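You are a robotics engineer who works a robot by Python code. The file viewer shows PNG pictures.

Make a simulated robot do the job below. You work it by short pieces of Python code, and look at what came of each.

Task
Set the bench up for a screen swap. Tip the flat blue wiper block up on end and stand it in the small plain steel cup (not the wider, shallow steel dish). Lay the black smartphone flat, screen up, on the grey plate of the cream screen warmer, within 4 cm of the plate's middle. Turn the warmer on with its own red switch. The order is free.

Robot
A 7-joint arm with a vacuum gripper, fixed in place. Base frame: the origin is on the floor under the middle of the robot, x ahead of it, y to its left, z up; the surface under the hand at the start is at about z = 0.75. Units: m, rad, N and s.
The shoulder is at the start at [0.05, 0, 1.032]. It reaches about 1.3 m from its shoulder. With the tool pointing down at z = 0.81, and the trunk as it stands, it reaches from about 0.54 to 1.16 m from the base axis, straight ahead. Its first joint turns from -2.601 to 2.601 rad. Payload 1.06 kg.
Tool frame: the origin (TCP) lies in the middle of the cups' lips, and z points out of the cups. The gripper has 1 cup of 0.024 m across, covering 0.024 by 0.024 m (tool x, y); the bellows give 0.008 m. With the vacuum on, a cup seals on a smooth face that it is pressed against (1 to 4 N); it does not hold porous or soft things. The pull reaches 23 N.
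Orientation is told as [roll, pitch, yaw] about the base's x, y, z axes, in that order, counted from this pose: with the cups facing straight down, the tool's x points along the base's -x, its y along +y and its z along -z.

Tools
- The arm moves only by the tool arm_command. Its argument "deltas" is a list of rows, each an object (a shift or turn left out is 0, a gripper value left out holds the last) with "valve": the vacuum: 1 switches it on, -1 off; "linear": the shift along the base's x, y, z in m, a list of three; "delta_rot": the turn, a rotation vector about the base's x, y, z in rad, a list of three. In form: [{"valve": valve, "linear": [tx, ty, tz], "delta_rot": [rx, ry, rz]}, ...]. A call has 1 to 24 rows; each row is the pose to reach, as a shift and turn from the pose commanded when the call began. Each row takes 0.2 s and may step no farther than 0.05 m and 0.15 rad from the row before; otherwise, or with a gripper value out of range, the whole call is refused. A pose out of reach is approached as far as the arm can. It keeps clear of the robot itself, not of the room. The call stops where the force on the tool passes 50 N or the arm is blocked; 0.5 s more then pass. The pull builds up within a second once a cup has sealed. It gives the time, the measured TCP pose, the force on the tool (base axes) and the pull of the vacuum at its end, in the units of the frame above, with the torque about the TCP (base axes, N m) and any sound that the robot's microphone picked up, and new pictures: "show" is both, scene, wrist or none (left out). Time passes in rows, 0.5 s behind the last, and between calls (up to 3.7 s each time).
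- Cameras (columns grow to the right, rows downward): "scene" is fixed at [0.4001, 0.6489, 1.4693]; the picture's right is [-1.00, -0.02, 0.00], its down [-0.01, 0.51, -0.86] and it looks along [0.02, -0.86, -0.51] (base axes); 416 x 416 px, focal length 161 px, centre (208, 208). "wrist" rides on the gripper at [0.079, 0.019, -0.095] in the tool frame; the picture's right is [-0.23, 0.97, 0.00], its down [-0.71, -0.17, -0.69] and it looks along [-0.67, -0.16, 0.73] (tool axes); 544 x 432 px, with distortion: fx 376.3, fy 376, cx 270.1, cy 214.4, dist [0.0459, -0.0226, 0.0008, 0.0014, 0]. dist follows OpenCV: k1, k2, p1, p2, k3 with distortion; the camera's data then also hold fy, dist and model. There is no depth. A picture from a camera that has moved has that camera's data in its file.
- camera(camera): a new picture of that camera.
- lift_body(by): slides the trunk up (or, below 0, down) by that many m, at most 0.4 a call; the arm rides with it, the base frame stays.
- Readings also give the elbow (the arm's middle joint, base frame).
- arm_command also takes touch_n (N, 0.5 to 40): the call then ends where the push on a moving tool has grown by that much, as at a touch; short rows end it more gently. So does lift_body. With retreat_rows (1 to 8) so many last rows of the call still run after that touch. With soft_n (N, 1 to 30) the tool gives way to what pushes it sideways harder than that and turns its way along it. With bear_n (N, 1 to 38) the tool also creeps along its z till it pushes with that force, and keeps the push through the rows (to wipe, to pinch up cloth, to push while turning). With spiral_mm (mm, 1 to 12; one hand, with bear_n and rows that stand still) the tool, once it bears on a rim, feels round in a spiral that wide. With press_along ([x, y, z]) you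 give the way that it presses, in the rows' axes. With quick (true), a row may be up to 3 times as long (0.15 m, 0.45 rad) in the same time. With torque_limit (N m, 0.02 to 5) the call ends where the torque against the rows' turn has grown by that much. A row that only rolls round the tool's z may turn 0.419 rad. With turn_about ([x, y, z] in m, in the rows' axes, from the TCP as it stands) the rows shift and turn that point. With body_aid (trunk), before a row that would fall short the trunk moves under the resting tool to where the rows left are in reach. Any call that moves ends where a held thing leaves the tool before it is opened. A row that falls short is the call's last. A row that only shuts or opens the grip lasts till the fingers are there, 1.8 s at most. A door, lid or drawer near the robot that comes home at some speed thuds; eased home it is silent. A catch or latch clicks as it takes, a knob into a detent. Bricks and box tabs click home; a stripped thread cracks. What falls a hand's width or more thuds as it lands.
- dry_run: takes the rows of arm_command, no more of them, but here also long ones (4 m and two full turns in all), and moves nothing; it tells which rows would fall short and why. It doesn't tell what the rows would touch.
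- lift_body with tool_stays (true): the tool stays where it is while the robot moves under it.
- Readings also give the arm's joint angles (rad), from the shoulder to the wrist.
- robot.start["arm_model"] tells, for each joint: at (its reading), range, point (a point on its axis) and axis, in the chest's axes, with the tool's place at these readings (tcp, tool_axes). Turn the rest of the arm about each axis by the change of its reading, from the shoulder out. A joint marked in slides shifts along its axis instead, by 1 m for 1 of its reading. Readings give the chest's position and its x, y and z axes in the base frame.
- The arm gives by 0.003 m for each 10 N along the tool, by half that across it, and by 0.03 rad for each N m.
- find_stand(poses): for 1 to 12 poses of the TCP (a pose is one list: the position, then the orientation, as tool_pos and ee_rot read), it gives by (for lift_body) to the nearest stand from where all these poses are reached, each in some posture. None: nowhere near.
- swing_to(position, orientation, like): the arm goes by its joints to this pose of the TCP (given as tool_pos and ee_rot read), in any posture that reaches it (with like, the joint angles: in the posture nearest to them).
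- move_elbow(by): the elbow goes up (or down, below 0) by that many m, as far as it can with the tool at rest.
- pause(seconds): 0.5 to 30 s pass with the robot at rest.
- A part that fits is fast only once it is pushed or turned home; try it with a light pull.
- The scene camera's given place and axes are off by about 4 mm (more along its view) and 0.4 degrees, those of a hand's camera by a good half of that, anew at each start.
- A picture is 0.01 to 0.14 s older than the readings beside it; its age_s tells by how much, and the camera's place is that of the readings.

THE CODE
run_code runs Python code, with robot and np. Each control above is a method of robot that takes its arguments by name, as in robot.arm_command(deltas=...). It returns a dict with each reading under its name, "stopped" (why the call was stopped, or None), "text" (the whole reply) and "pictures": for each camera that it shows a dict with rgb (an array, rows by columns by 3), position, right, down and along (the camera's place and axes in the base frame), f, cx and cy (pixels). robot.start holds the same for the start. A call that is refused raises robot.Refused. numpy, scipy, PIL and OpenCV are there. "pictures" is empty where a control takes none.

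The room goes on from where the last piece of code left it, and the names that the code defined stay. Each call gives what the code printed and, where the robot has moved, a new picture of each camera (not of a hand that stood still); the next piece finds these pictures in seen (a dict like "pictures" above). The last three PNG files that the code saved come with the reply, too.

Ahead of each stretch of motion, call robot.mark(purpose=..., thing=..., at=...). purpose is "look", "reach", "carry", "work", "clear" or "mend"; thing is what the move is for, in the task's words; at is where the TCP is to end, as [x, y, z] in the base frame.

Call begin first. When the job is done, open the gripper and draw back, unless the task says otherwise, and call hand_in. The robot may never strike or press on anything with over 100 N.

Request:
begin()

```text
The code runs in /workdir/runs/start0.
time: 0.0
tool_pos: [0.3659, -0.5721, 1.0898]
ee_rot: [0.001, 0.001, -0.001]
wrist_force: [-1.0, -0.5, 0.0]
ft_torque: [-0.04, -0.01, 0.01]
pull: 0.1
joint angles: [1.065, 1.937, 0.12, 0.098, 0.0, -1.937, -1.065]
elbow: [0.3231, -0.4878, 1.2455]
trunk travel left (down, up): [-0.527, 0.183]
chest position: [-0.0009, 0.0004, 1.0325]
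chest axes: [[1.0, -0.0004, 0.0], [0.0004, 1.0, 0.0001], [0.0, -0.0001, 1.0]]
at 0 s; pictures: scene, wrist
```

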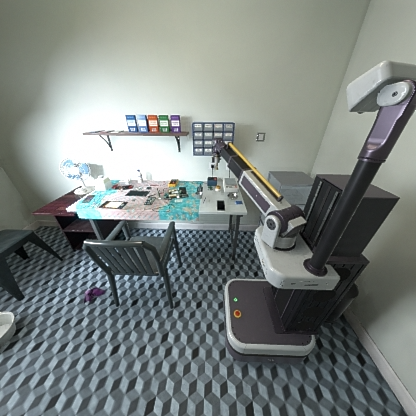

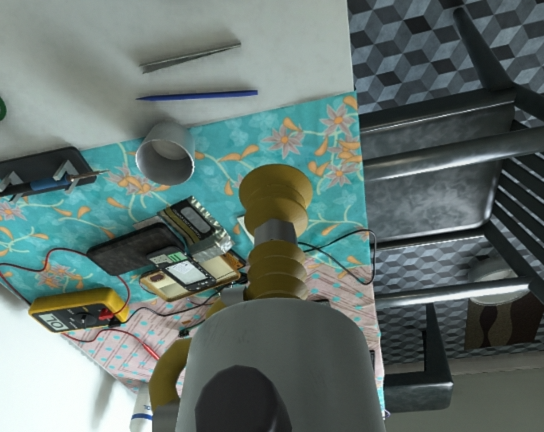

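```python
from PIL import Image
import cv2, json
s=robot.start
print(s.keys())
print(s['arm_model'])
for k,p in s['pictures'].items():
    print(k,{a:b for a,b in p.items() if a!='rgb'})
im=Image.fromarray(s['pictures']['scene']['rgb'])
im.crop((150,130,270,240)).resize((1080,990),Image.BICUBIC).save('a.png')
im.crop((60,130,180,240)).resize((1080,990),Image.BICUBIC).save('b.png')
Image.fromarray(s['pictures']['wrist']['rgb']).resize((1088,864),Image.BICUBIC).save('c.png')
```

```text
dict_keys(['stopped', 'text', 'time', 'tool_pos', 'ee_rot', 'wrist_force', 'ft_torque', 'pull', 'joint angles', 'elbow', 'trunk travel left (down, up)', 'chest position', 'chest axes', 'pictures', 'arm_model'])
{'at': [1.065, 1.93801, 0.1213, 0.09791, 0.0, -1.93801, -1.06448], 'range': [[-2.56563, 2.56563], [0.66323, 2.40855], [0.0, 0.31416], [0.0, 0.31416], [-2.86234, 2.86234], [-2.00713, 2.00713], [-3.00197, 3.00197]], 'point': [[0.05, 0.0001, -0.1299], [0.05, 0.0001, 0.0001], [0.2676, -0.3928, 0.1729], [0.3209, -0.4891, 0.2152], [0.3209, -0.4891, 0.2152], [0.3661, -0.5708, 0.2511], [0.3661, -0.5708, 0.1861]], 'axis': [[0.0, -0.0001, -1.0], [-0.8748, -0.4845, 0.0], [0.4522, -0.8165, 0.3591], [0.4522, -0.8165, 0.3591], [0.4522, -0.8165, 0.3591], [-0.8748, -0.4845, 0.0], [0.0, -0.0001, -1.0]], 'slides': [False, False, True, True, False, False, False], 'tcp': [0.3661, -0.5708, 0.0581], 'tool_axes': [[-1.0, 0.0005, 0.0], [0.0005, 1.0, -0.0001], [0.0, -0.0001, -1.0]]}
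scene {'position': array([0.4001, 0.6489, 1.4693]), 'right': array([-0.9997, -0.0248,  0.    ]), 'down': array([-0.0127,  0.5106, -0.8597]), 'along': array([ 0.0213, -0.8595, -0.5107]), 'f': 161.1, 'cx': 208.0, 'cy': 208.0, 'age_s': 0.027}
wrist {'position': array([ 0.2865, -0.5525,  1.1868]), 'right': array([ 0.2366,  0.9716, -0.    ]), 'down': array([ 0.708 , -0.1724,  0.6848]), 'along': array([ 0.6654, -0.162 , -0.7287]), 'f': 376.3, 'cx': 270.1, 'cy': 214.4, 'fy': 376.0, 'dist': array([ 0.0459, -0.0226,  0.0008,  0.0014,  0.    ]), 'model': 'radial', 'age_s': 0.053}
at 0 s; pictures: a.png, b.png, c.png
```

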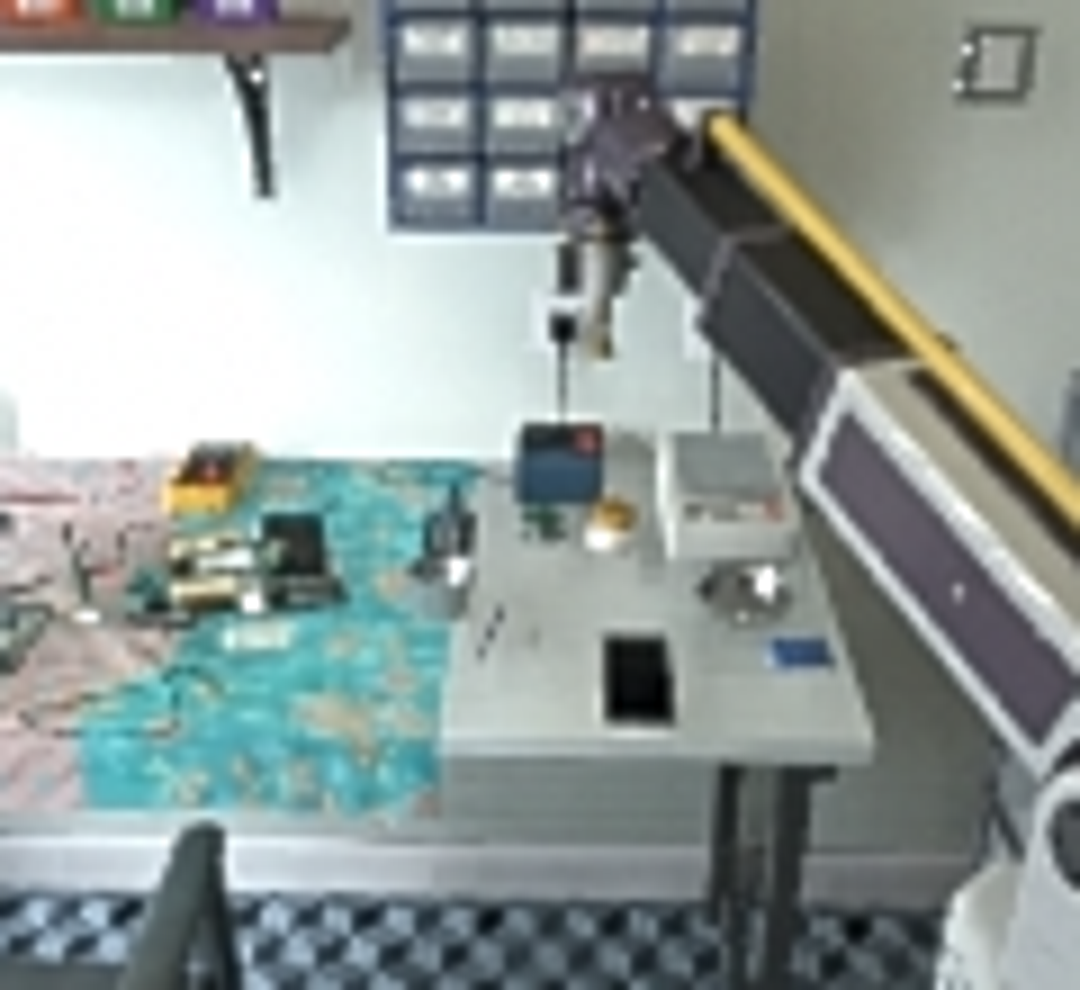

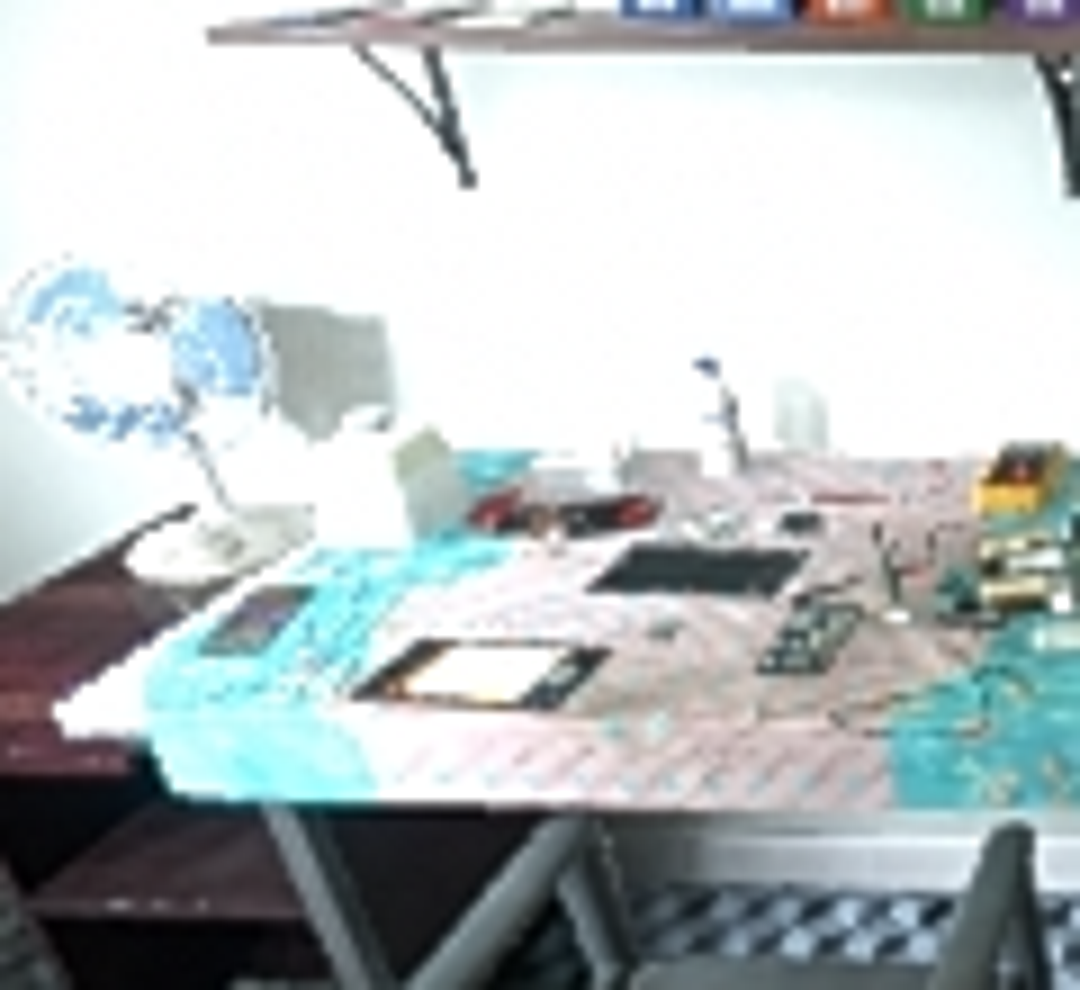

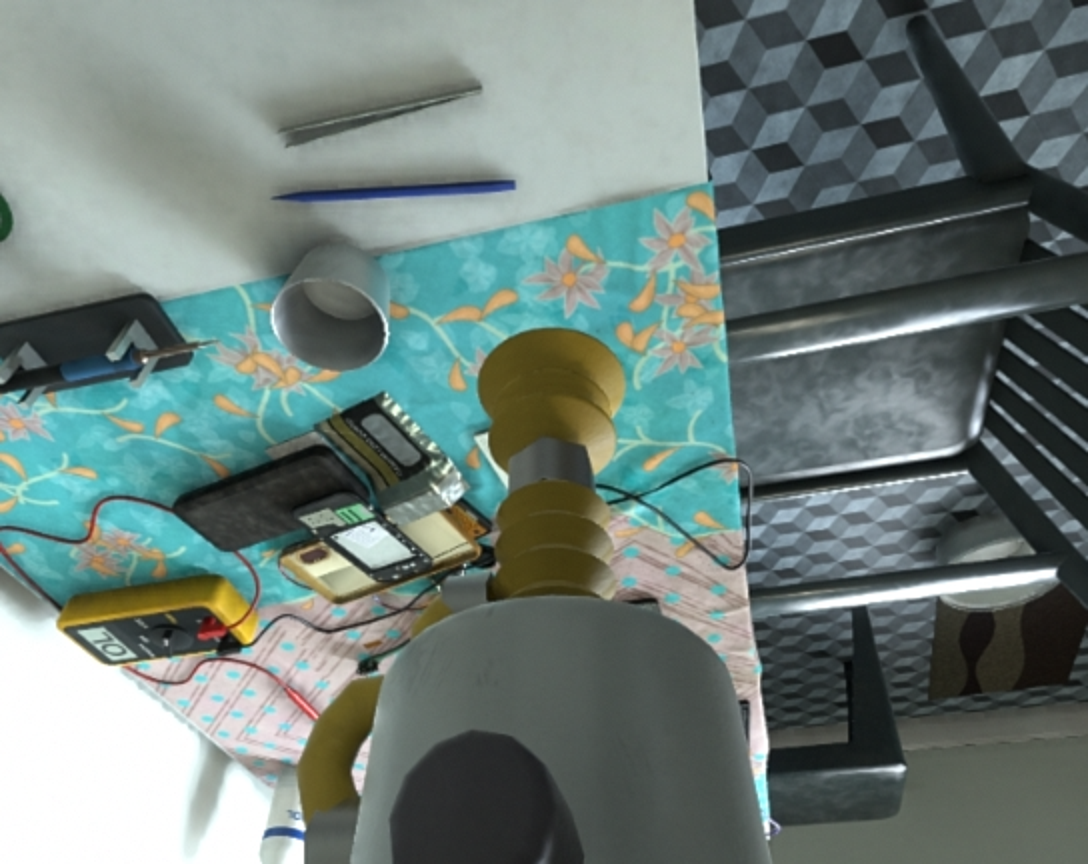

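```python
from scipy.spatial.transform import Rotation as Rot
def ray(p,u,v):
    if 'dist' in p:
        K=np.array([[p['f'],0,p['cx']],[0,p['fy'],p['cy']],[0,0,1.]])
        x,y=cv2.undistortPoints(np.array([[[u,v]]],float),K,np.array(p['dist'],float))[0,0]
    else:
        x,y=(u-p['cx'])/p['f'],(v-p['cy'])/p['f']
    d=np.array(p['along'])+x*np.array(p['right'])+y*np.array(p['down'])
    return np.array(p['position']),d/np.linalg.norm(d)
def onz(p,u,v,z):
    o,d=ray(p,u,v); return o+d*(z-o[2])/d[2]
def proj(p,P):
    P=np.atleast_2d(np.array(P,float))-p['position']
    c=np.stack([P@p['right'],P@p['down'],P@p['along']],1)
    K=np.array([[p['f'],0,p['cx']],[0,p.get('fy',p['f']),p['cy']],[0,0,1.]])
    return cv2.projectPoints(c,np.zeros(3),np.zeros(3),K,np.array(p.get('dist',np.zeros(5)),float))[0][:,0]
def tri(*obs):
    A=np.zeros((3,3));b=np.zeros(3);R=[]
    for p,u,v in obs:
        o,d=ray(p,u,v);M=np.eye(3)-np.outer(d,d);A+=M;b+=M@o;R.append((o,M))
    X=np.linalg.solve(A,b);return X,[float(np.linalg.norm(M@(X-o))) for o,M in R]
def crop(p,box,k,name):
    a=p['rgb'] if isinstance(p,dict) else p
    im=Image.fromarray(np.clip(a,0,255).astype(np.uint8)).crop(box)
    im.resize((im.width*k,im.height*k),Image.BICUBIC).save(name)
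np.set_printoptions(precision=4,suppress=True)
S0=s['pictures']['scene'];W0=s['pictures']['wrist']
def sc(x,y): return (150+(x+.5)/9-.5,130+(y+.5)/9-.5)
for n,xy,z in [('ph',(605,635),.76),('ph',(668,635),.76),('ph',(676,720),.76),('ph',(606,720),.76),('blk',(770,640),.76),('blk',(825,640),.76),('blk',(835,666),.76),('blk',(775,666),.76),('dish',(747,592),.77),('warm bot',(672,560),.75),('warm bot',(798,560),.75),('sw',(772,508),.8),('plate',(728,460),.82),('cup',(445,615),.75),('table corner',(872,745),.75),('table back',(400,460),.75)]:
    print(n,onz(S0,*sc(*xy),z))
print(onz(W0,168,145,.75),onz(W0,165,161,.82),onz(W0,356,91,.75),onz(S0,*sc(442,740),.75))
imgs=[robot.camera(camera='scene')['pictures']['scene']['rgb'].astype(float) for i in range(8)]
Sm=np.mean(imgs,0)
crop(Sm,(190,168,255,218),16,'a.png')
```

```text
ph [ 0.3508 -0.692   0.76  ]
ph [ 0.2851 -0.6936  0.76  ]
ph [ 0.2877 -0.5225  0.76  ]
ph [ 0.3537 -0.5209  0.76  ]
blk [ 0.18   -0.6851  0.76  ]
blk [ 0.1229 -0.6866  0.76  ]
blk [ 0.1213 -0.6312  0.76  ]
blk [ 0.1816 -0.6297  0.76  ]
dish [ 0.1948 -0.7769  0.77  ]
warm bot [ 0.2677 -0.9002  0.75  ]
warm bot [ 0.1203 -0.9038  0.75  ]
sw [ 0.1507 -0.9396  0.8   ]
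plate [ 0.194  -1.0411  0.82  ]
cup [ 0.5229 -0.753   0.75  ]
table corner [ 0.1069 -0.4987  0.75  ]
table back [ 0.6176 -1.2122  0.75  ]
[ 0.5273 -0.7534  0.75  ] [ 0.5083 -0.7338  0.82  ] [ 0.5105 -0.5001  0.75  ] [ 0.507  -0.4975  0.75  ]
at 0 s; pictures: a.png
```

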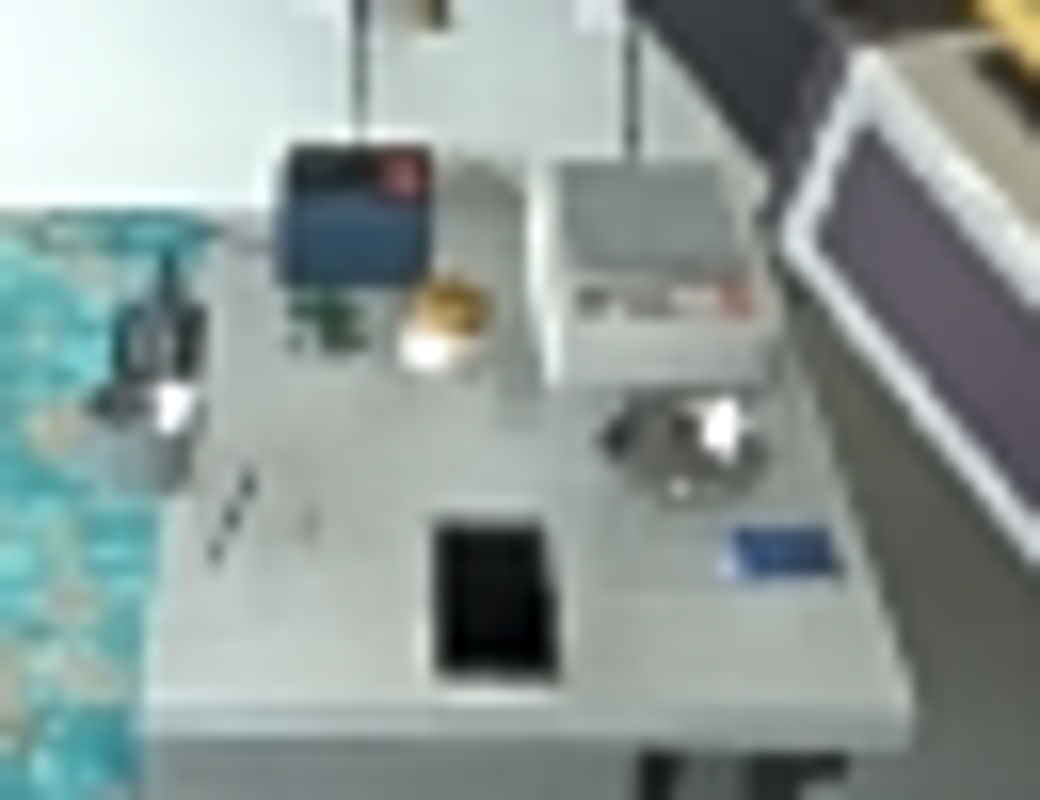

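```python
R0=np.diag([-1.,1,-1])
def Rof(rpy): return Rot.from_euler('xyz',rpy)
T0=Rof(s['ee_rot']).as_matrix()@R0
camT={k:T0.T@(W0[k]-(np.array(s['tool_pos']) if k=='position' else 0)) for k in ['position','right','down','along']}
print(camT)
def vcam(pos,rot):
    T=rot.as_matrix()@R0
    p=dict(W0)
    for k in camT: p[k]=T@camT[k]+(np.array(pos) if k=='position' else 0)
    return p
shapes={'phone':[[.351,-.69,.76],[.285,-.69,.76],[.287,-.525,.76],[.353,-.525,.76]],
'warm':[[.268,-.9,.8],[.12,-.9,.8],[.12,-1.13,.82],[.268,-1.13,.82]],
'blk':[[.18,-.685,.76],[.122,-.685,.76],[.122,-.63,.76],[.18,-.63,.76]],
'cup':[[.523+.03*np.cos(a),-.752+.03*np.sin(a),.81] for a in np.linspace(0,6.28,12)]}
out=[]
for pos,yaw in [((.33,-.55,.97),-1.12),((.32,-.6,.86),-1.12)]:
    p=vcam(pos,Rof([0,0,yaw]));a=W0['rgb'].copy()
    for n,P in shapes.items(): cv2.polylines(a,[proj(p,P).astype(np.int32)],True,(255,0,0),2)
    out.append(a)
Image.fromarray(np.hstack(out)).save('a.png')

cmd={'p':np.array(s['tool_pos'],float),'r':Rof(s['ee_rot'])}
from scipy.interpolate import BSpline
def plan(pts,rots=None,vmax=.04,wmax=.12,nmin=3,start=None):
    """B-spline path (control points pts, rots), eased; returns rows"""
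    st=start or cmd
    P=np.array([st['p']]+[np.array(q,float) for q in pts])-st['p']
    if rots is None: rots=[st['r']]*len(pts)
    V=np.array([np.zeros(3)]+[(r*st['r'].inv()).as_rotvec() for r in rots])
    C=np.hstack([P,V]);n=len(C);k=min(2,n-1)
    t=np.r_[[0]*k,np.linspace(0,1,n-k+1),[1]*k]
    X=BSpline(t,C,k)(np.linspace(0,1,600))
    d=np.diff(X,axis=0)
    c=np.maximum(np.linalg.norm(d[:,:3],axis=1)/vmax,np.linalg.norm(d[:,3:],axis=1)/wmax)
    L=np.r_[0,np.cumsum(c)]
    N=max(nmin,int(np.ceil(L[-1]+2)))
    w=np.array([min(1,(i+1)/3,(N-i)/3) for i in range(N)]);u=np.cumsum(w)/w.sum()*L[-1]
    Y=np.stack([np.interp(u,L,X[:,j]) for j in range(6)],1)
    return [{'linear':y[:3].tolist(),'delta_rot':y[3:].tolist()} for y in Y]
def run(rows,**kw):
    r=robot.arm_command(deltas=rows,**kw)
    if r['stopped']:
        cmd['p']=np.array(r['tool_pos'],float);cmd['r']=Rof(r['ee_rot'])
    else:
        cmd['p']=cmd['p']+np.array(rows[-1].get('linear',[0,0,0]));cmd['r']=Rot.from_rotvec(rows[-1].get('delta_rot',[0,0,0]))*cmd['r']
    print(r['text']);return r
rows=plan([(.33,-.55,.97)],[Rof([0,0,-1.12])])
print(len(rows),robot.dry_run(deltas=rows)['text'])
Rt=Rot.from_rotvec([0,-np.pi/2,0])*Rof([0,0,-np.pi/2])
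print(Rt.as_euler('xyz'))
print(robot.find_stand(poses=[[.32,-.607,.76,0,0,-1.12],[.19,-1.04,.83,0,0,-1.12],[.19,-1.04,.9,0,0,-1.12],[.15,-.94,.8,0,0,-1.3],[.16,-.66,.76,0,0,-1.57],[.515,-.75,.83,*Rt.as_euler('xyz')]])['text'])
```

```text
{'position': array([ 0.0795,  0.0196, -0.0969]), 'right': array([-0.2356,  0.9718,  0.0007]), 'down': array([-0.7075, -0.171 , -0.6857]), 'along': array([-0.6663, -0.1621,  0.7279])}
12 every row is in reach
[ 1.5708  0.     -1.5708]
by: None
at 0 s; pictures: scene, wrist, a.png
```

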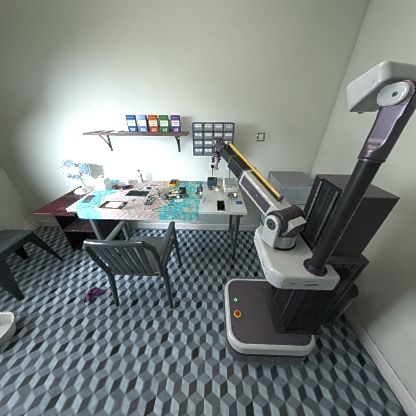

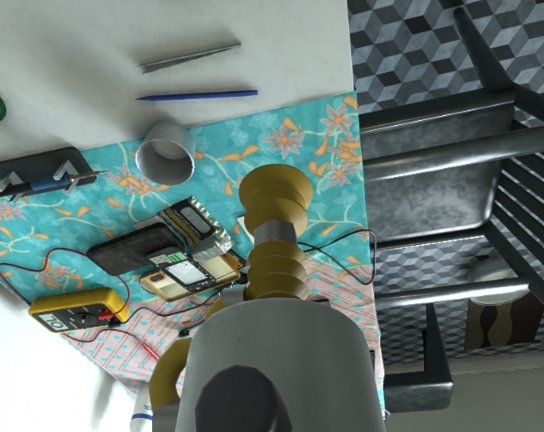

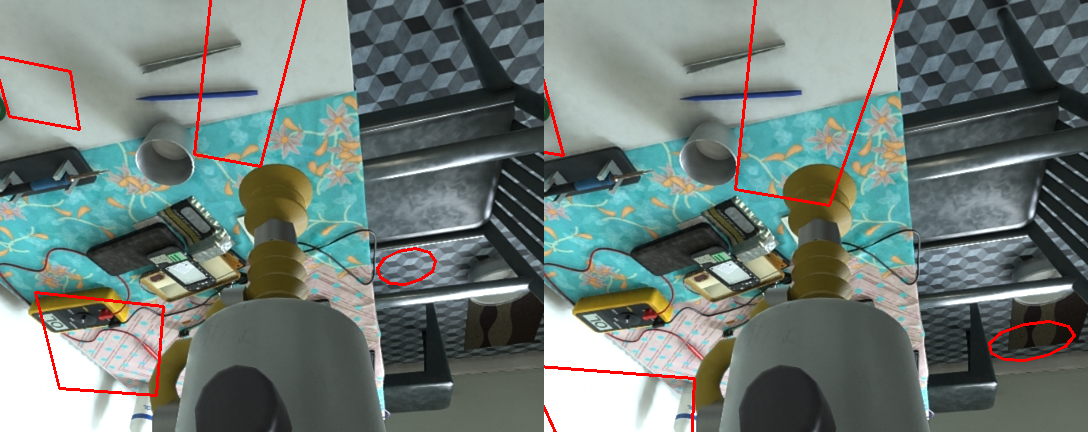

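```python
for q in [[.32,-.607,.76,0,0,-1.12],[.19,-1.04,.83,0,0,-1.12],[.19,-1.04,.9,0,0,-1.12],[.15,-.94,.8,0,0,-1.3],[.16,-.66,.76,0,0,-1.57],[.515,-.75,.83,*Rt.as_euler('xyz')]]:
    print(q,robot.find_stand(poses=[q])['text'])
    print('   ',robot.dry_run(deltas=[{'linear':(np.array(q[:3])-cmd['p']).tolist(),'delta_rot':(Rof(q[3:])*cmd['r'].inv()).as_rotvec().tolist()}])['text'])
```

```text
[0.32, -0.607, 0.76, 0, 0, -1.12] by: 0.0
    every row is in reach
[0.19, -1.04, 0.83, 0, 0, -1.12] by: None
    every row is in reach
[0.19, -1.04, 0.9, 0, 0, -1.12] by: None
    every row is in reach
[0.15, -0.94, 0.8, 0, 0, -1.3] by: 0.0
    every row is in reach
[0.16, -0.66, 0.76, 0, 0, -1.57] by: 0.0
    every row is in reach
[0.515, -0.75, 0.83, np.float64(1.5707963267948966), np.float64(0.0), np.float64(-1.5707963267948966)] by: 0.0
    every row is in reach
at 0 s; pictures: scene, wrist
```

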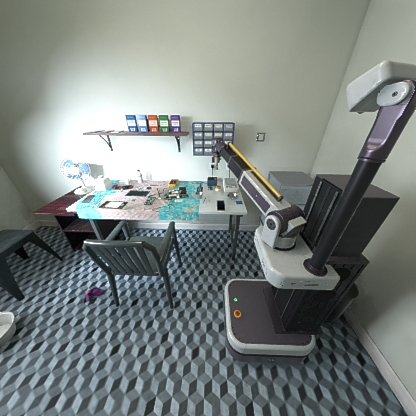

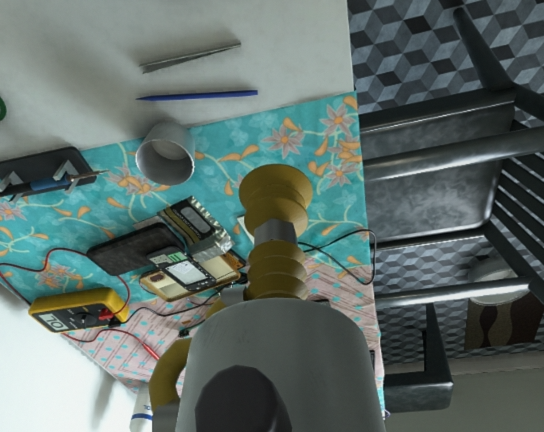

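```python
robot.mark(purpose='reach',thing='black smartphone',at=[.32,-.607,.76])
r=run(plan([(.33,-.555,.96)],[Rof([0,0,-1.14])]),show='both')
W1=r['pictures']['wrist']
def avg(n=5,c='wrist'):
    ps=[robot.camera(camera=c)['pictures'][c] for i in range(n)]
    p=dict(ps[-1]);p['rgb']=np.mean([q['rgb'].astype(float) for q in ps],0).round().astype(np.uint8);return p
W1=avg()
crop(W1,(0,0,544,432),2,'a.png')
crop(W1,(0,250,220,432),5,'b.png')
```

```text
time: 2.9
tool_pos: [0.3298, -0.5545, 0.96]
ee_rot: [0.002, 0.002, -1.141]
wrist_force: [0.2, -0.5, 0.3]
ft_torque: [-0.01, 0.0, 0.02]
pull: 0.1
joint angles: [1.103, 1.765, 0.087, 0.066, 0.002, -1.766, 0.037]
elbow: [0.2863, -0.467, 1.1338]
joints allow a turn about the tool's z of: [2.967, -2.967]
trunk travel left (down, up): [-0.527, 0.183]
chest position: [-0.0009, 0.0004, 1.0325]
chest axes: [[1.0, 0.0, 0.0], [0.0, 1.0, 0.0001], [0.0, -0.0001, 1.0]]
at 3 s; pictures: scene, wrist, a.png, b.png
```

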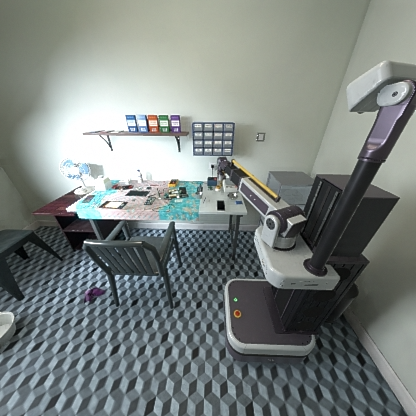

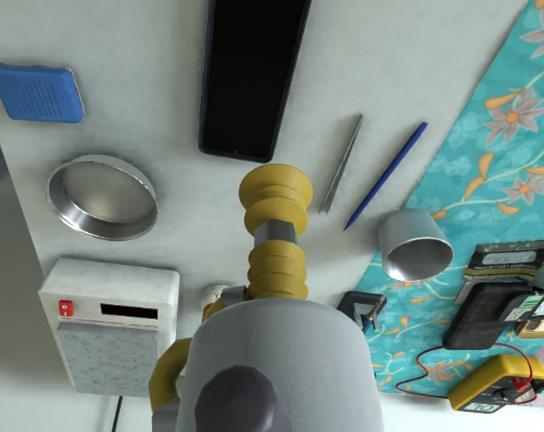

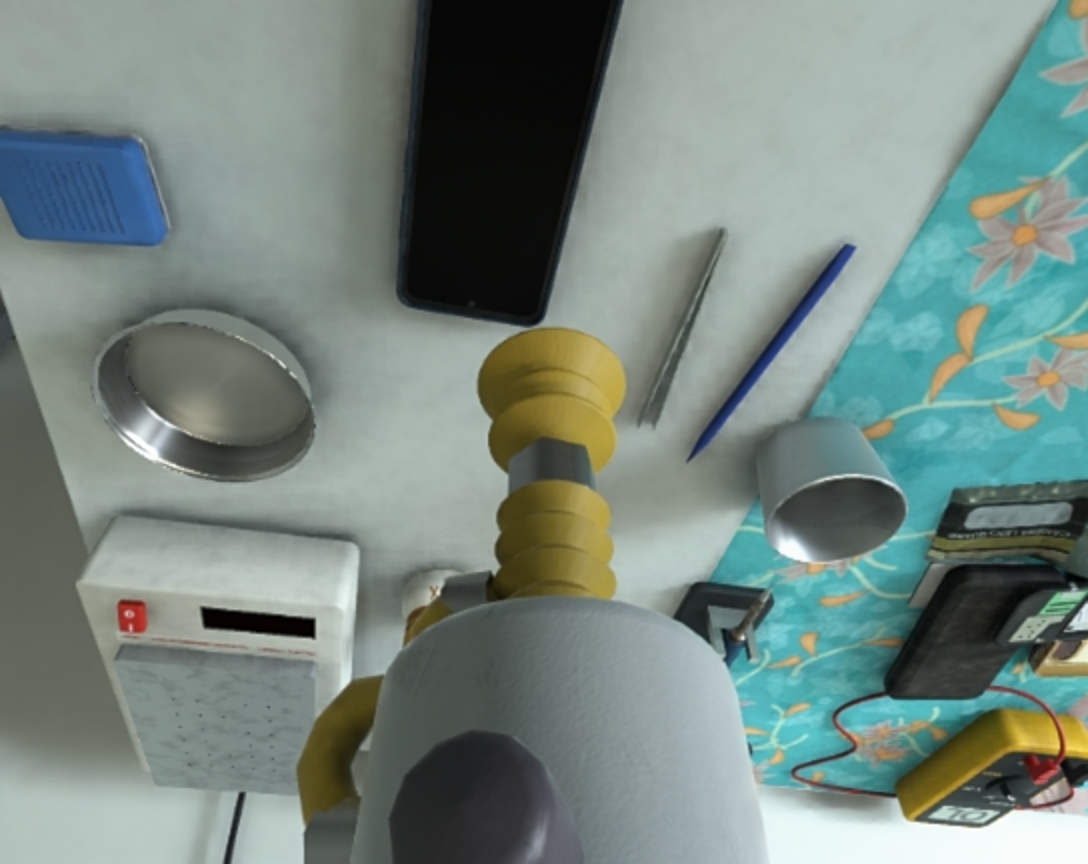

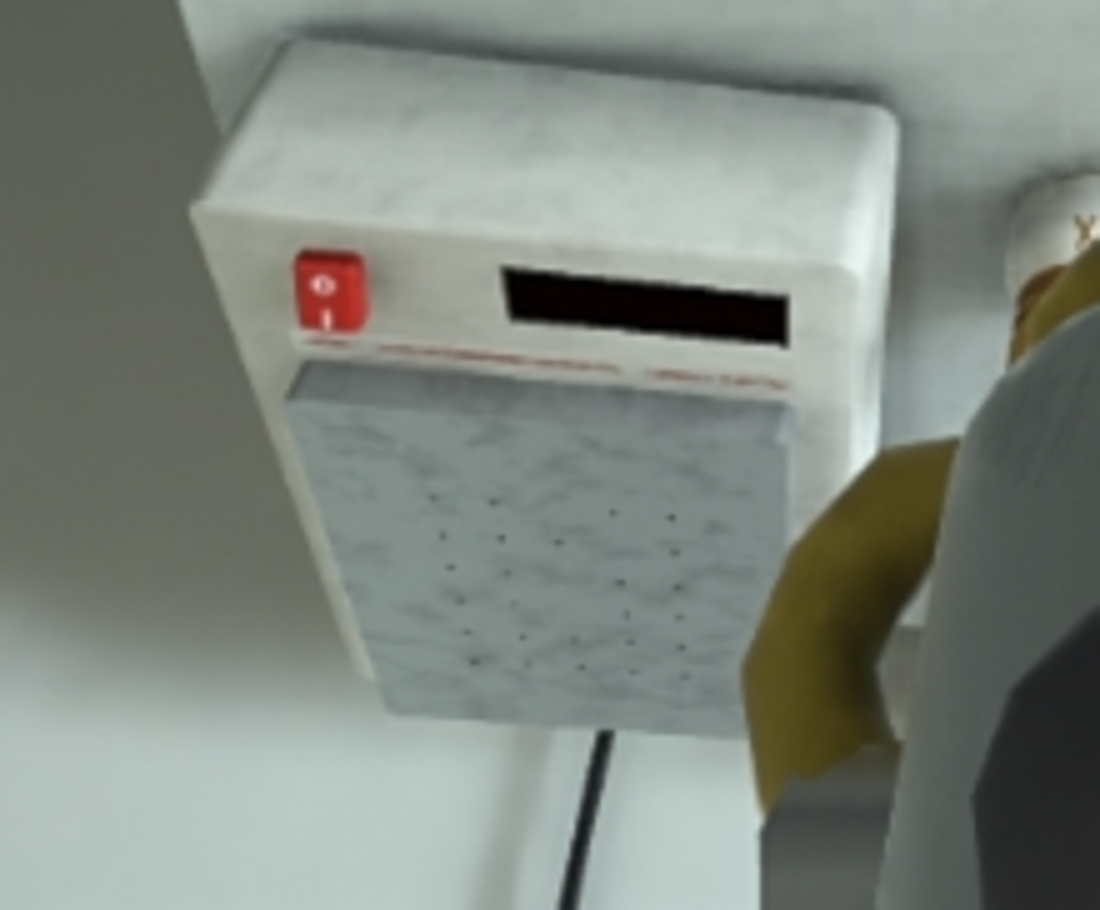

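```python
def px(x,y,k=2,o=(0,0)): return (o[0]+(x+.5)/k-.5,o[1]+(y+.5)/k-.5)
print('spudger tip',tri((W0,*px(273,198)),(W1,*px(688,462))))
print('spudger end',tri((W0,*px(515,185)),(W1,*px(851,246))))
print('tweez end',tri((W0,*px(480,90)),(W1,*px(724,229))))
print('flower',tri((W0,*px(570,280)),(W1,*px(1025,235))))
for xy in [(397,303),(543,327),(419,0),(622,0)]: print('phone',onz(W1,*px(*xy),.757))
b=lambda x,y:px(x,y,5,(0,250))
for xy in [(290,38),(895,108)]: print('warm bot',onz(W1,*b(*xy),.75))
for z in [.80,.81,.82]:
    print(z,[onz(W1,*b(*xy),z) for xy in [(192,208),(858,268),(328,295),(303,360),(795,405)]])
for z in [.81,.82,.83]:
    print('plate',z,[onz(W1,*b(*xy),z) for xy in [(286,400),(786,443),(386,712),(745,738),(565,578)]])
for xy in [(18,238),(160,245),(135,140),(0,130)]: print('blk',onz(W1,*px(*xy),.762))
crop(W1,(0,40,110,140),9,'a.png')
crop(W1,(365,195,470,295),9,'b.png')
crop(W0,(115,105,220,205),9,'c.png')
```

```text
spudger tip (array([ 0.455 , -0.7618,  0.7532]), [0.0005037769959223428, 0.000503776995922169])
spudger end (array([ 0.4801, -0.616 ,  0.7552]), [0.000754132125858338, 0.0007541321258583097])
tweez end (array([ 0.4247, -0.6213,  0.7496]), [0.0008293484707806802, 0.0008293484707808589])
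flower (array([ 0.5539, -0.5983,  0.752 ]), [0.0012457537242285585, 0.001245753724228681])
phone [ 0.2847 -0.683   0.757 ]
phone [ 0.3544 -0.6832  0.757 ]
phone [ 0.2844 -0.5552  0.757 ]
phone [ 0.3543 -0.5415  0.757 ]
warm bot [ 0.1255 -0.8766  0.75  ]
warm bot [ 0.2713 -0.8768  0.75  ]
0.8 [array([ 0.1244, -0.8768,  0.8   ]), array([ 0.2715, -0.8737,  0.8   ]), array([ 0.1483, -0.908 ,  0.8   ]), array([ 0.1377, -0.9391,  0.8   ]), array([ 0.2568, -0.9393,  0.8   ])]
0.81 [array([ 0.1318, -0.8611,  0.81  ]), array([ 0.2731, -0.8582,  0.81  ]), array([ 0.1548, -0.8911,  0.81  ]), array([ 0.1445, -0.921 ,  0.81  ]), array([ 0.259 , -0.9212,  0.81  ])]
0.82 [array([ 0.1392, -0.8454,  0.82  ]), array([ 0.2747, -0.8426,  0.82  ]), array([ 0.1612, -0.8742,  0.82  ]), array([ 0.1514, -0.9029,  0.82  ]), array([ 0.2612, -0.903 ,  0.82  ])]
plate 0.81 [array([ 0.1374, -0.9408,  0.81  ]), array([ 0.2568, -0.9403,  0.81  ]), array([ 0.1352, -1.1282,  0.81  ]), array([ 0.2434, -1.1298,  0.81  ]), array([ 0.1962, -1.0264,  0.81  ])]
plate 0.82 [array([ 0.1446, -0.9219,  0.82  ]), array([ 0.2591, -0.9214,  0.82  ]), array([ 0.1424, -1.1017,  0.82  ]), array([ 0.2462, -1.1031,  0.82  ]), array([ 0.201, -1.004,  0.82 ])]
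plate 0.83 [array([ 0.1517, -0.9029,  0.83  ]), array([ 0.2613, -0.9025,  0.83  ]), array([ 0.1496, -1.0751,  0.83  ]), array([ 0.249 , -1.0765,  0.83  ]), array([ 0.2057, -0.9816,  0.83  ])]
blk [ 0.1254 -0.6784  0.762 ]
blk [ 0.1835 -0.6699  0.762 ]
blk [ 0.1809 -0.6243  0.762 ]
blk [ 0.1312 -0.6306  0.762 ]
at 3 s; pictures: a.png, b.png, c.png
```

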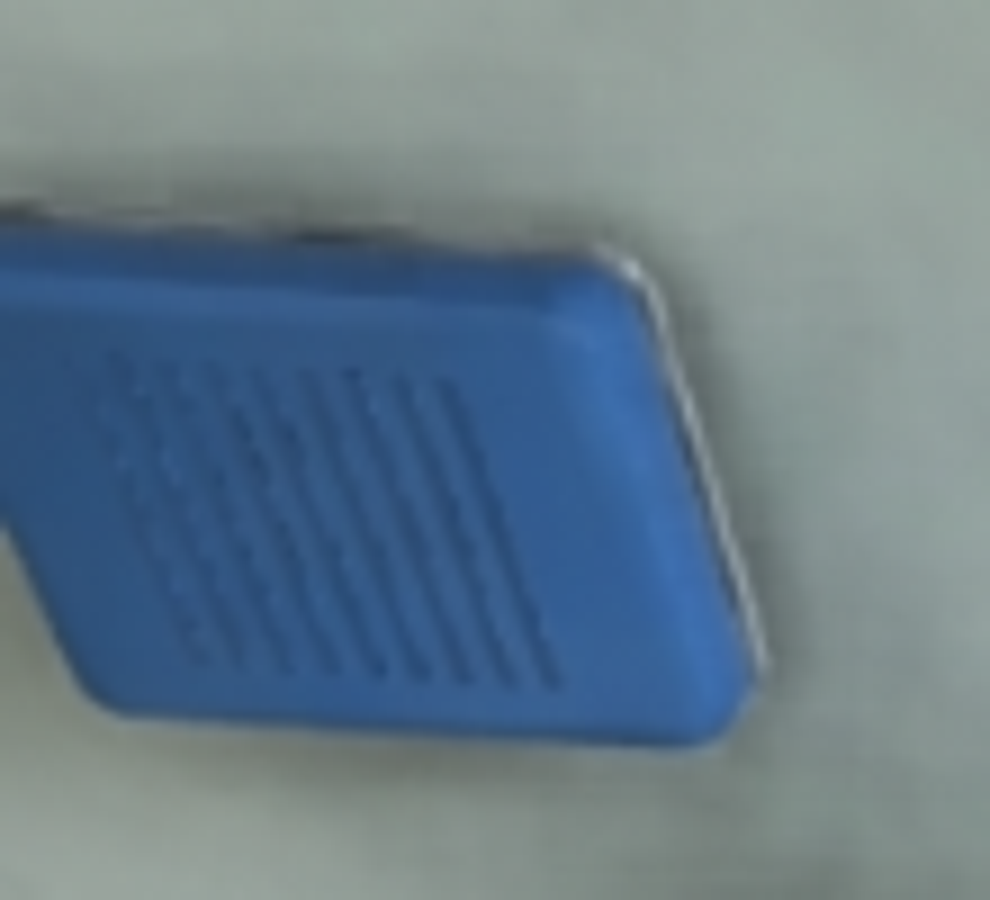

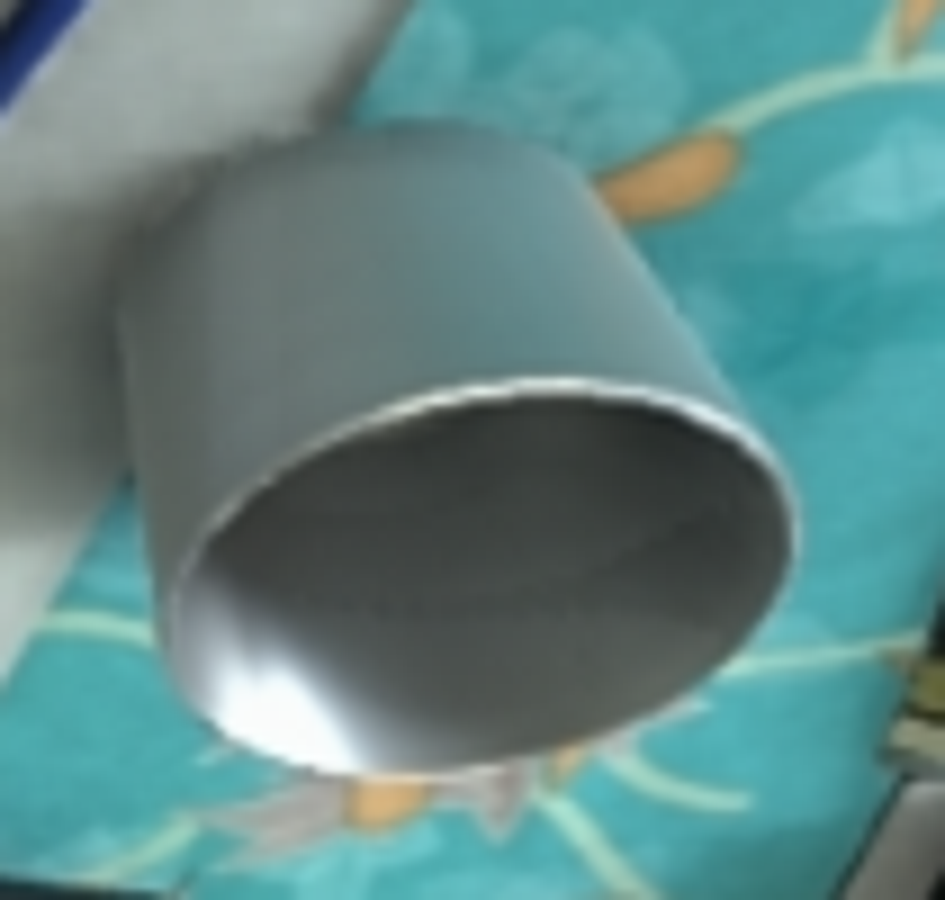

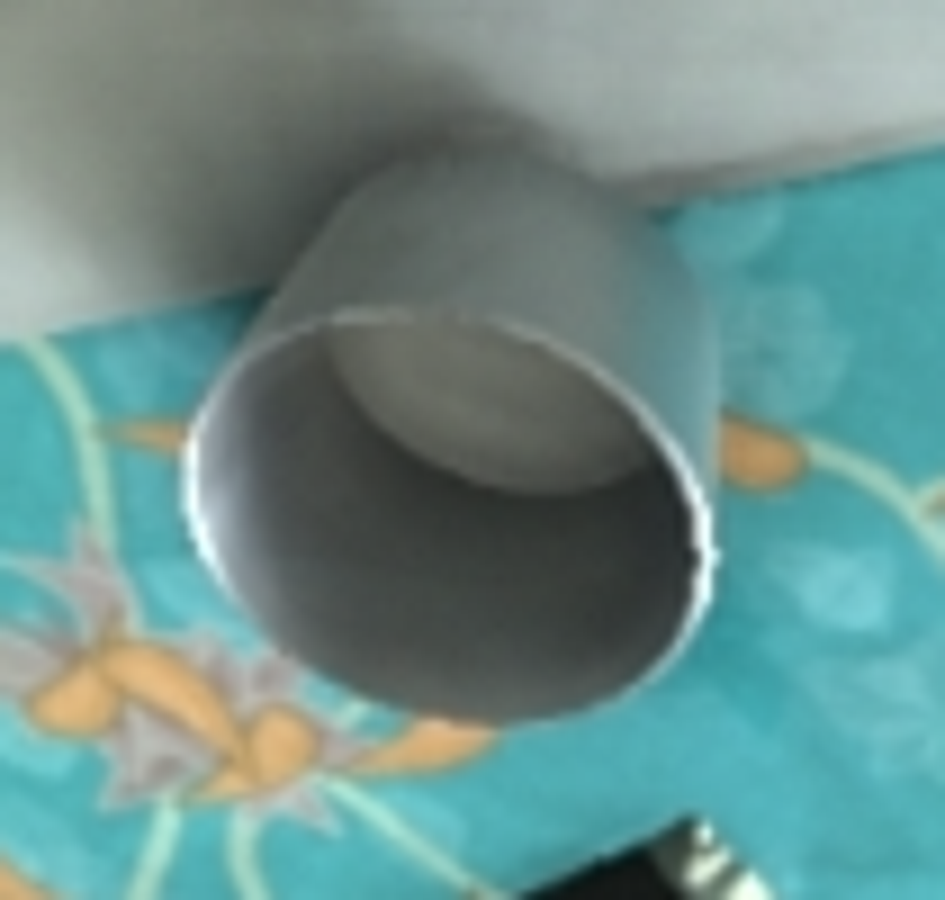

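```python
from scipy.optimize import least_squares
r1=[px(x,y,9,(365,195)) for x,y in [(175,620),(212,530),(290,460),(400,410),(550,385),(680,402),(760,450),(795,530),(770,615),(690,690),(560,745),(400,775),(290,765),(200,705)]]
r0=[px(x,y,9,(115,105)) for x,y in [(188,480),(212,400),(270,340),(360,314),(480,320),(580,362),(660,440),(705,540),(685,635),(620,700),(520,723),(400,705),(290,650),(212,560)]]
def res(q):
    return [np.linalg.norm(onz(p,*uv,q[2])[:2]-q[:2])-q[3] for p,rr in [(W1,r1),(W0,r0)] for uv in rr]
f=least_squares(res,[.52,-.75,.81,.03]);print(f.x,np.abs(f.fun).max());cup=f.x
for p,rr in [(W1,r1),(W0,r0)]:
    g=least_squares(lambda q:[np.linalg.norm(onz(p,*uv,cup[2])[:2]-q[:2])-q[2] for uv in rr],[.52,-.75,.03]);print(g.x)
for xy in [(330,350),(370,420),(450,472),(550,495),(640,470)]:
    P=onz(W0,*px(*xy,9,(115,105)),.754);print(P,np.linalg.norm(P[:2]-cup[:2]))
for xy in [(125,280),(200,185),(300,140),(420,120),(540,150)]:
    P=onz(W1,*px(*xy,9,(365,195)),.751);print(P,np.linalg.norm(P[:2]-cup[:2]))
for xy in [(435,522),(543,522),(560,678),(435,678)]: print('ph',onz(S0,*px(*xy,16,(190,168)),.758),onz(S0,*px(*xy,16,(190,168)),.75))
print(tri((S0,*px(735,300,16,(190,168))),(W1,*b(328,295))))
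print(tri((S0,*px(722,162,16,(190,168))),(W1,*b(386,712))))
```

```text
[ 0.5244 -0.7472  0.797   0.0349] 0.0017025494075974465
[ 0.5236 -0.7475  0.0348]
[ 0.5251 -0.7469  0.035 ]
[ 0.5176 -0.7722  0.754 ] 0.02590546652523655
[ 0.5303 -0.7719  0.754 ] 0.02540871142270861
[ 0.5419 -0.7642  0.754 ] 0.02440321433593333
[ 0.5494 -0.7511  0.754 ] 0.025315801965245355
[ 0.5483 -0.7359  0.754 ] 0.026463888759414453
[ 0.4911 -0.7483  0.751 ] 0.03326454737582805
[ 0.4937 -0.7311  0.751 ] 0.03460513729999139
[ 0.5025 -0.7217  0.751 ] 0.0335612537036787
[ 0.5151 -0.7159  0.751 ] 0.032614196445371404
[ 0.5313 -0.7177  0.751 ] 0.03030769080027462
ph [ 0.3513 -0.6948  0.758 ] [ 0.3507 -0.7099  0.75  ]
ph [ 0.2877 -0.6964  0.758 ] [ 0.2865 -0.7115  0.75  ]
ph [ 0.2889 -0.5201  0.758 ] [ 0.2876 -0.5332  0.75  ]
ph [ 0.3551 -0.5184  0.758 ] [ 0.3546 -0.5315  0.75  ]
(array([ 0.1609, -0.8719,  0.8235]), [0.002305029898764434, 0.002305029898764346])
(array([ 0.1414, -1.1051,  0.8253]), [0.006224545897557333, 0.006224545897557278])
at 3 s; pictures: none, as the robot has not moved
```

```python
r=run(plan([(.3195,-.609,.87),(.3195,-.609,.775)]),show='wrist')
W2=r['pictures']['wrist']
rows=[{'valve':1,'linear':[0,0,-.003*(i+1)]} for i in range(9)]
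r=run(rows,touch_n=2.5)
```

```text
time: 4.7
tool_pos: [0.3196, -0.6079, 0.7737]
ee_rot: [0.002, 0.001, -1.139]
wrist_force: [0.1, -0.5, 0.6]
ft_torque: [-0.01, 0.03, 0.02]
pull: 0.2
joint angles: [1.152, 1.475, 0.105, 0.084, 0.002, -1.477, -0.014]
elbow: [0.2813, -0.5171, 0.9771]
joints allow a turn about the tool's z of: [2.967, -2.967]
trunk travel left (down, up): [-0.527, 0.183]
chest position: [-0.0009, 0.0004, 1.0325]
chest axes: [[1.0, 0.0, 0.0], [0.0, 1.0, 0.0001], [0.0, -0.0001, 1.0]]
time: 6.5
tool_pos: [0.3201, -0.6071, 0.7605]
ee_rot: [0.0, 0.001, -1.139]
wrist_force: [0.0, -1.8, 0.2]
ft_torque: [-0.03, 0.01, 0.01]
pull: 23.1
joint angles: [1.154, 1.454, 0.105, 0.084, 0.0, -1.457, -0.016]
elbow: [0.2785, -0.5177, 0.9639]
joints allow a turn about the tool's z of: [2.967, -2.967]
trunk travel left (down, up): [-0.527, 0.183]
chest position: [-0.0009, 0.0005, 1.0324]
chest axes: [[1.0, 0.0, 0.0], [0.0, 1.0, 0.0], [0.0, 0.0, 1.0]]
stopped in row 7: the force on the tool changed by as much as was asked; the commanded pose now lies on the row's line, as far along as the tool got
at 7 s; pictures: scene, wrist
```

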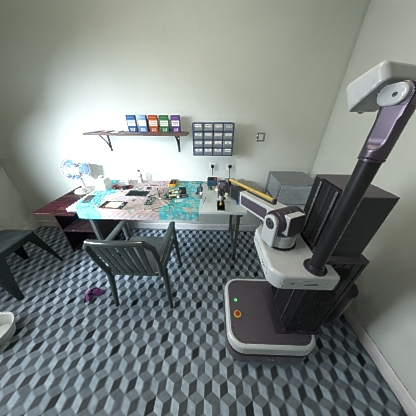

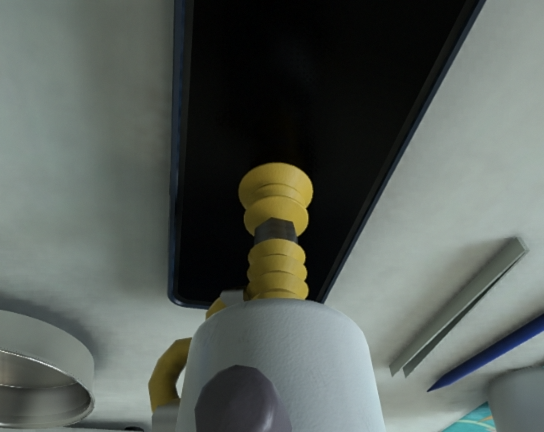

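```python
W3=seen['wrist']
robot.mark(purpose='carry',thing='black smartphone',at=[.198,-1.031,.822])
rows=plan([(.32,-.612,.875),(.26,-.82,.895),(.198,-1.031,.895),(.198,-1.031,.842)])
d=robot.dry_run(deltas=rows)['text'];print(len(rows),d)
if 'every row' in d:
    r=run(rows)
    W4=avg();crop(W4,(0,0,544,432),2,'a.png')
    crop(avg(6,'scene'),(190,163,255,213),14,'b.png')
```

```text
16 every row is in reach
time: 10.1
tool_pos: [0.2046, -1.0124, 0.8751]
ee_rot: [0.0, 0.001, -1.139]
wrist_force: [-0.5, 0.1, -2.4]
ft_torque: [-0.02, 0.0, 0.02]
pull: 22.8
joint angles: [1.421, 1.606, 0.281, 0.264, 0.0, -1.607, -0.283]
elbow: [0.1869, -0.9123, 1.0632]
joints allow a turn about the tool's z of: [3.142, -2.618]
the wrist leant on something, up to 18 N
trunk travel left (down, up): [-0.527, 0.183]
chest position: [-0.0009, 0.0008, 1.0324]
chest axes: [[1.0, 0.0, 0.0], [0.0, 1.0, -0.0003], [0.0, 0.0003, 1.0]]
stops so far: 1
stopped in row 16: the arm was blocked (hand on something outside); the commanded pose is now the measured one
at 10 s; pictures: scene, wrist, a.png, b.png
```

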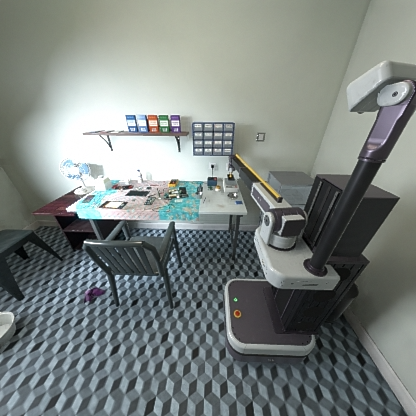

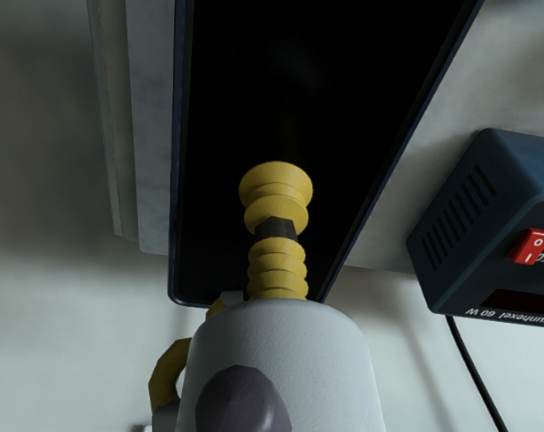

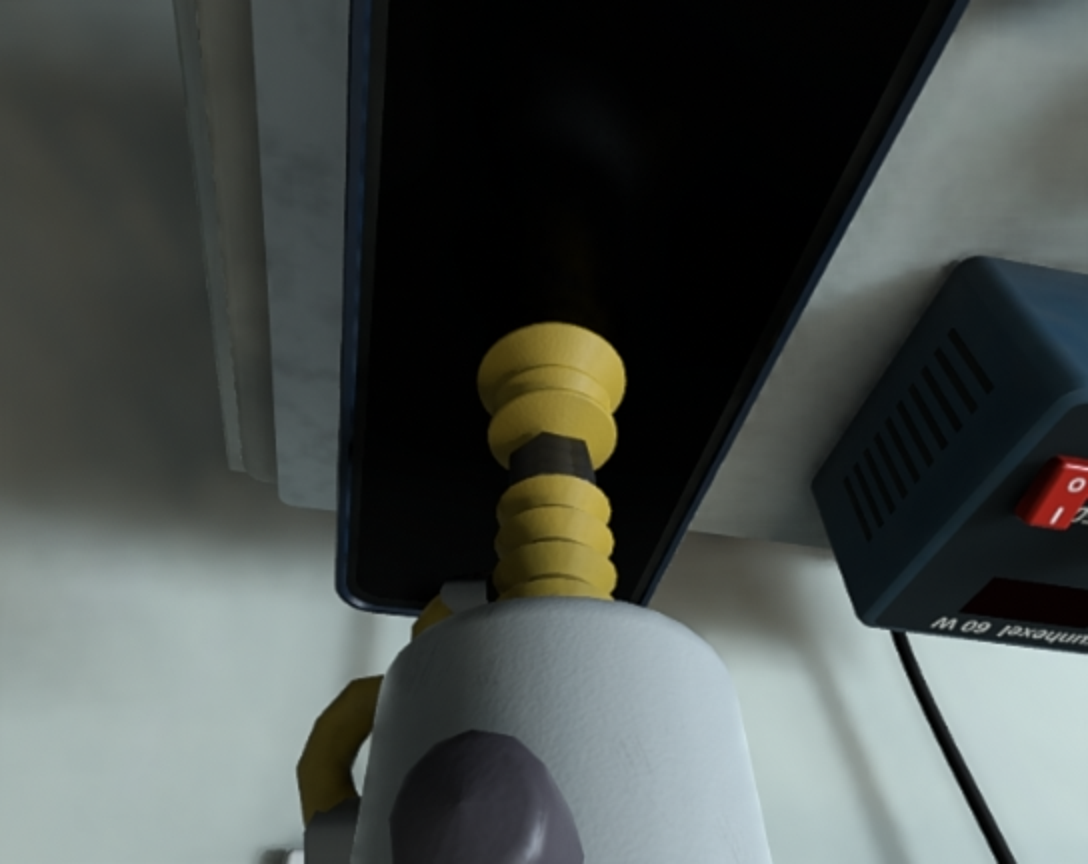

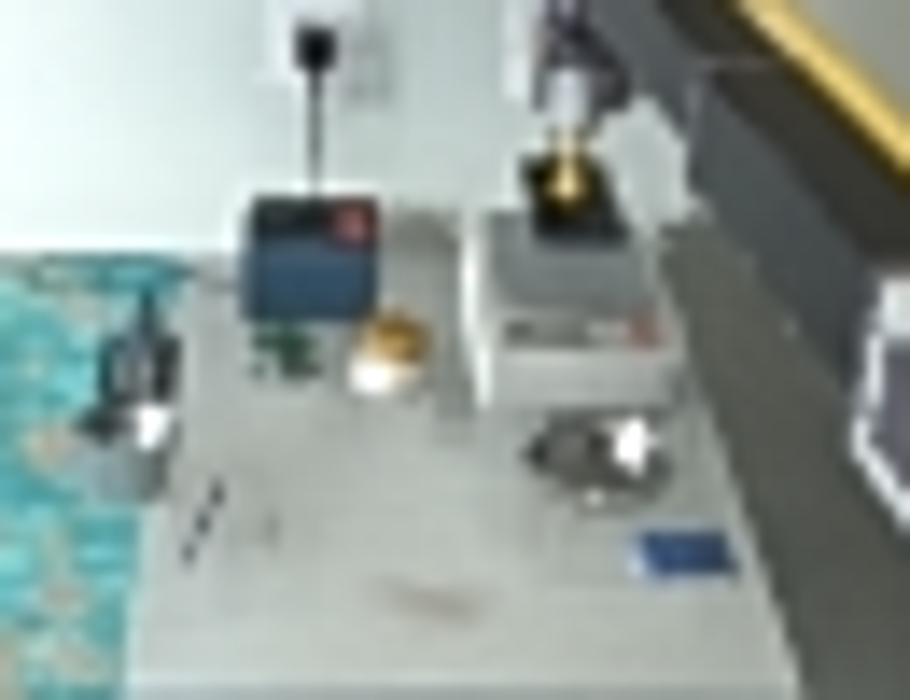

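```python
S4=avg(10,'scene')
crop(S4,(185,112,265,192),12,'a.png')
crop(Sm,(185,112,265,192),12,'b.png')
def ony(p,u,v,y):
    o,d=ray(p,u,v); return o+d*(y-o[1])/d[1]
print('plate corner',tri((W4,*px(281,503)),(W1,*b(386,712))))
print('table back',onz(W4,*px(231,470),.75),onz(W4,*px(750,540),.75))
for y in [-1.06,-1.08,-1.1,-1.2]: print(y,ony(S4,193,155,y),ony(S4,233,155,y),ony(S4,235,122,y))
for row in rows[-7:]: print(np.array(row['linear'])+[.3201,-.6071,.7605])
for z in [.822,.84,.86,.875]:
    print(z,[(y,robot.find_stand(poses=[[.198,y,z,0,0,-1.139]])['by']) for y in [-.99,-1.0,-1.01,-1.02,-1.03]])
```

```text
plate corner (array([ 0.1366, -1.1354,  0.8079]), [0.0032273151014127503, 0.0032273151014126987])
table back [ 0.1031 -1.1894  0.75  ] [ 0.3377 -1.1917  0.75  ]
-1.06 [ 0.5977 -1.06    1.0895] [ 0.1853 -1.06    1.0917] [ 0.1903 -1.06    1.3914]
-1.08 [ 0.6   -1.08   1.085] [ 0.1827 -1.08    1.0873] [ 0.1879 -1.08    1.3905]
-1.1 [ 0.6024 -1.1     1.0806] [ 0.1802 -1.1     1.0829] [ 0.1854 -1.1     1.3896]
-1.2 [ 0.6139 -1.2     1.0583] [ 0.1677 -1.2     1.0608] [ 0.1732 -1.2     1.3851]
[ 0.2453 -0.8699  0.8943]
[ 0.2344 -0.907   0.8949]
[ 0.2235 -0.9441  0.8945]
[ 0.2127 -0.9809  0.8899]
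[ 0.2027 -1.015   0.8752]
[ 0.1985 -1.0293  0.8547]
[ 0.198 -1.031  0.842]
0.822 [(-0.99, 0.0), (-1.0, 0.0), (-1.01, 0.0), (-1.02, 0.0), (-1.03, 0.0)]
0.84 [(-0.99, 0.0), (-1.0, 0.0), (-1.01, 0.0), (-1.02, 0.0), (-1.03, 0.0)]
0.86 [(-0.99, 0.0), (-1.0, 0.0), (-1.01, 0.0), (-1.02, 0.0), (-1.03, 0.0)]
0.875 [(-0.99, 0.0), (-1.0, 0.0), (-1.01, 0.0), (-1.02, 0.0), (-1.03, 0.0)]
at 10 s; pictures: scene, wrist, a.png, b.png
```

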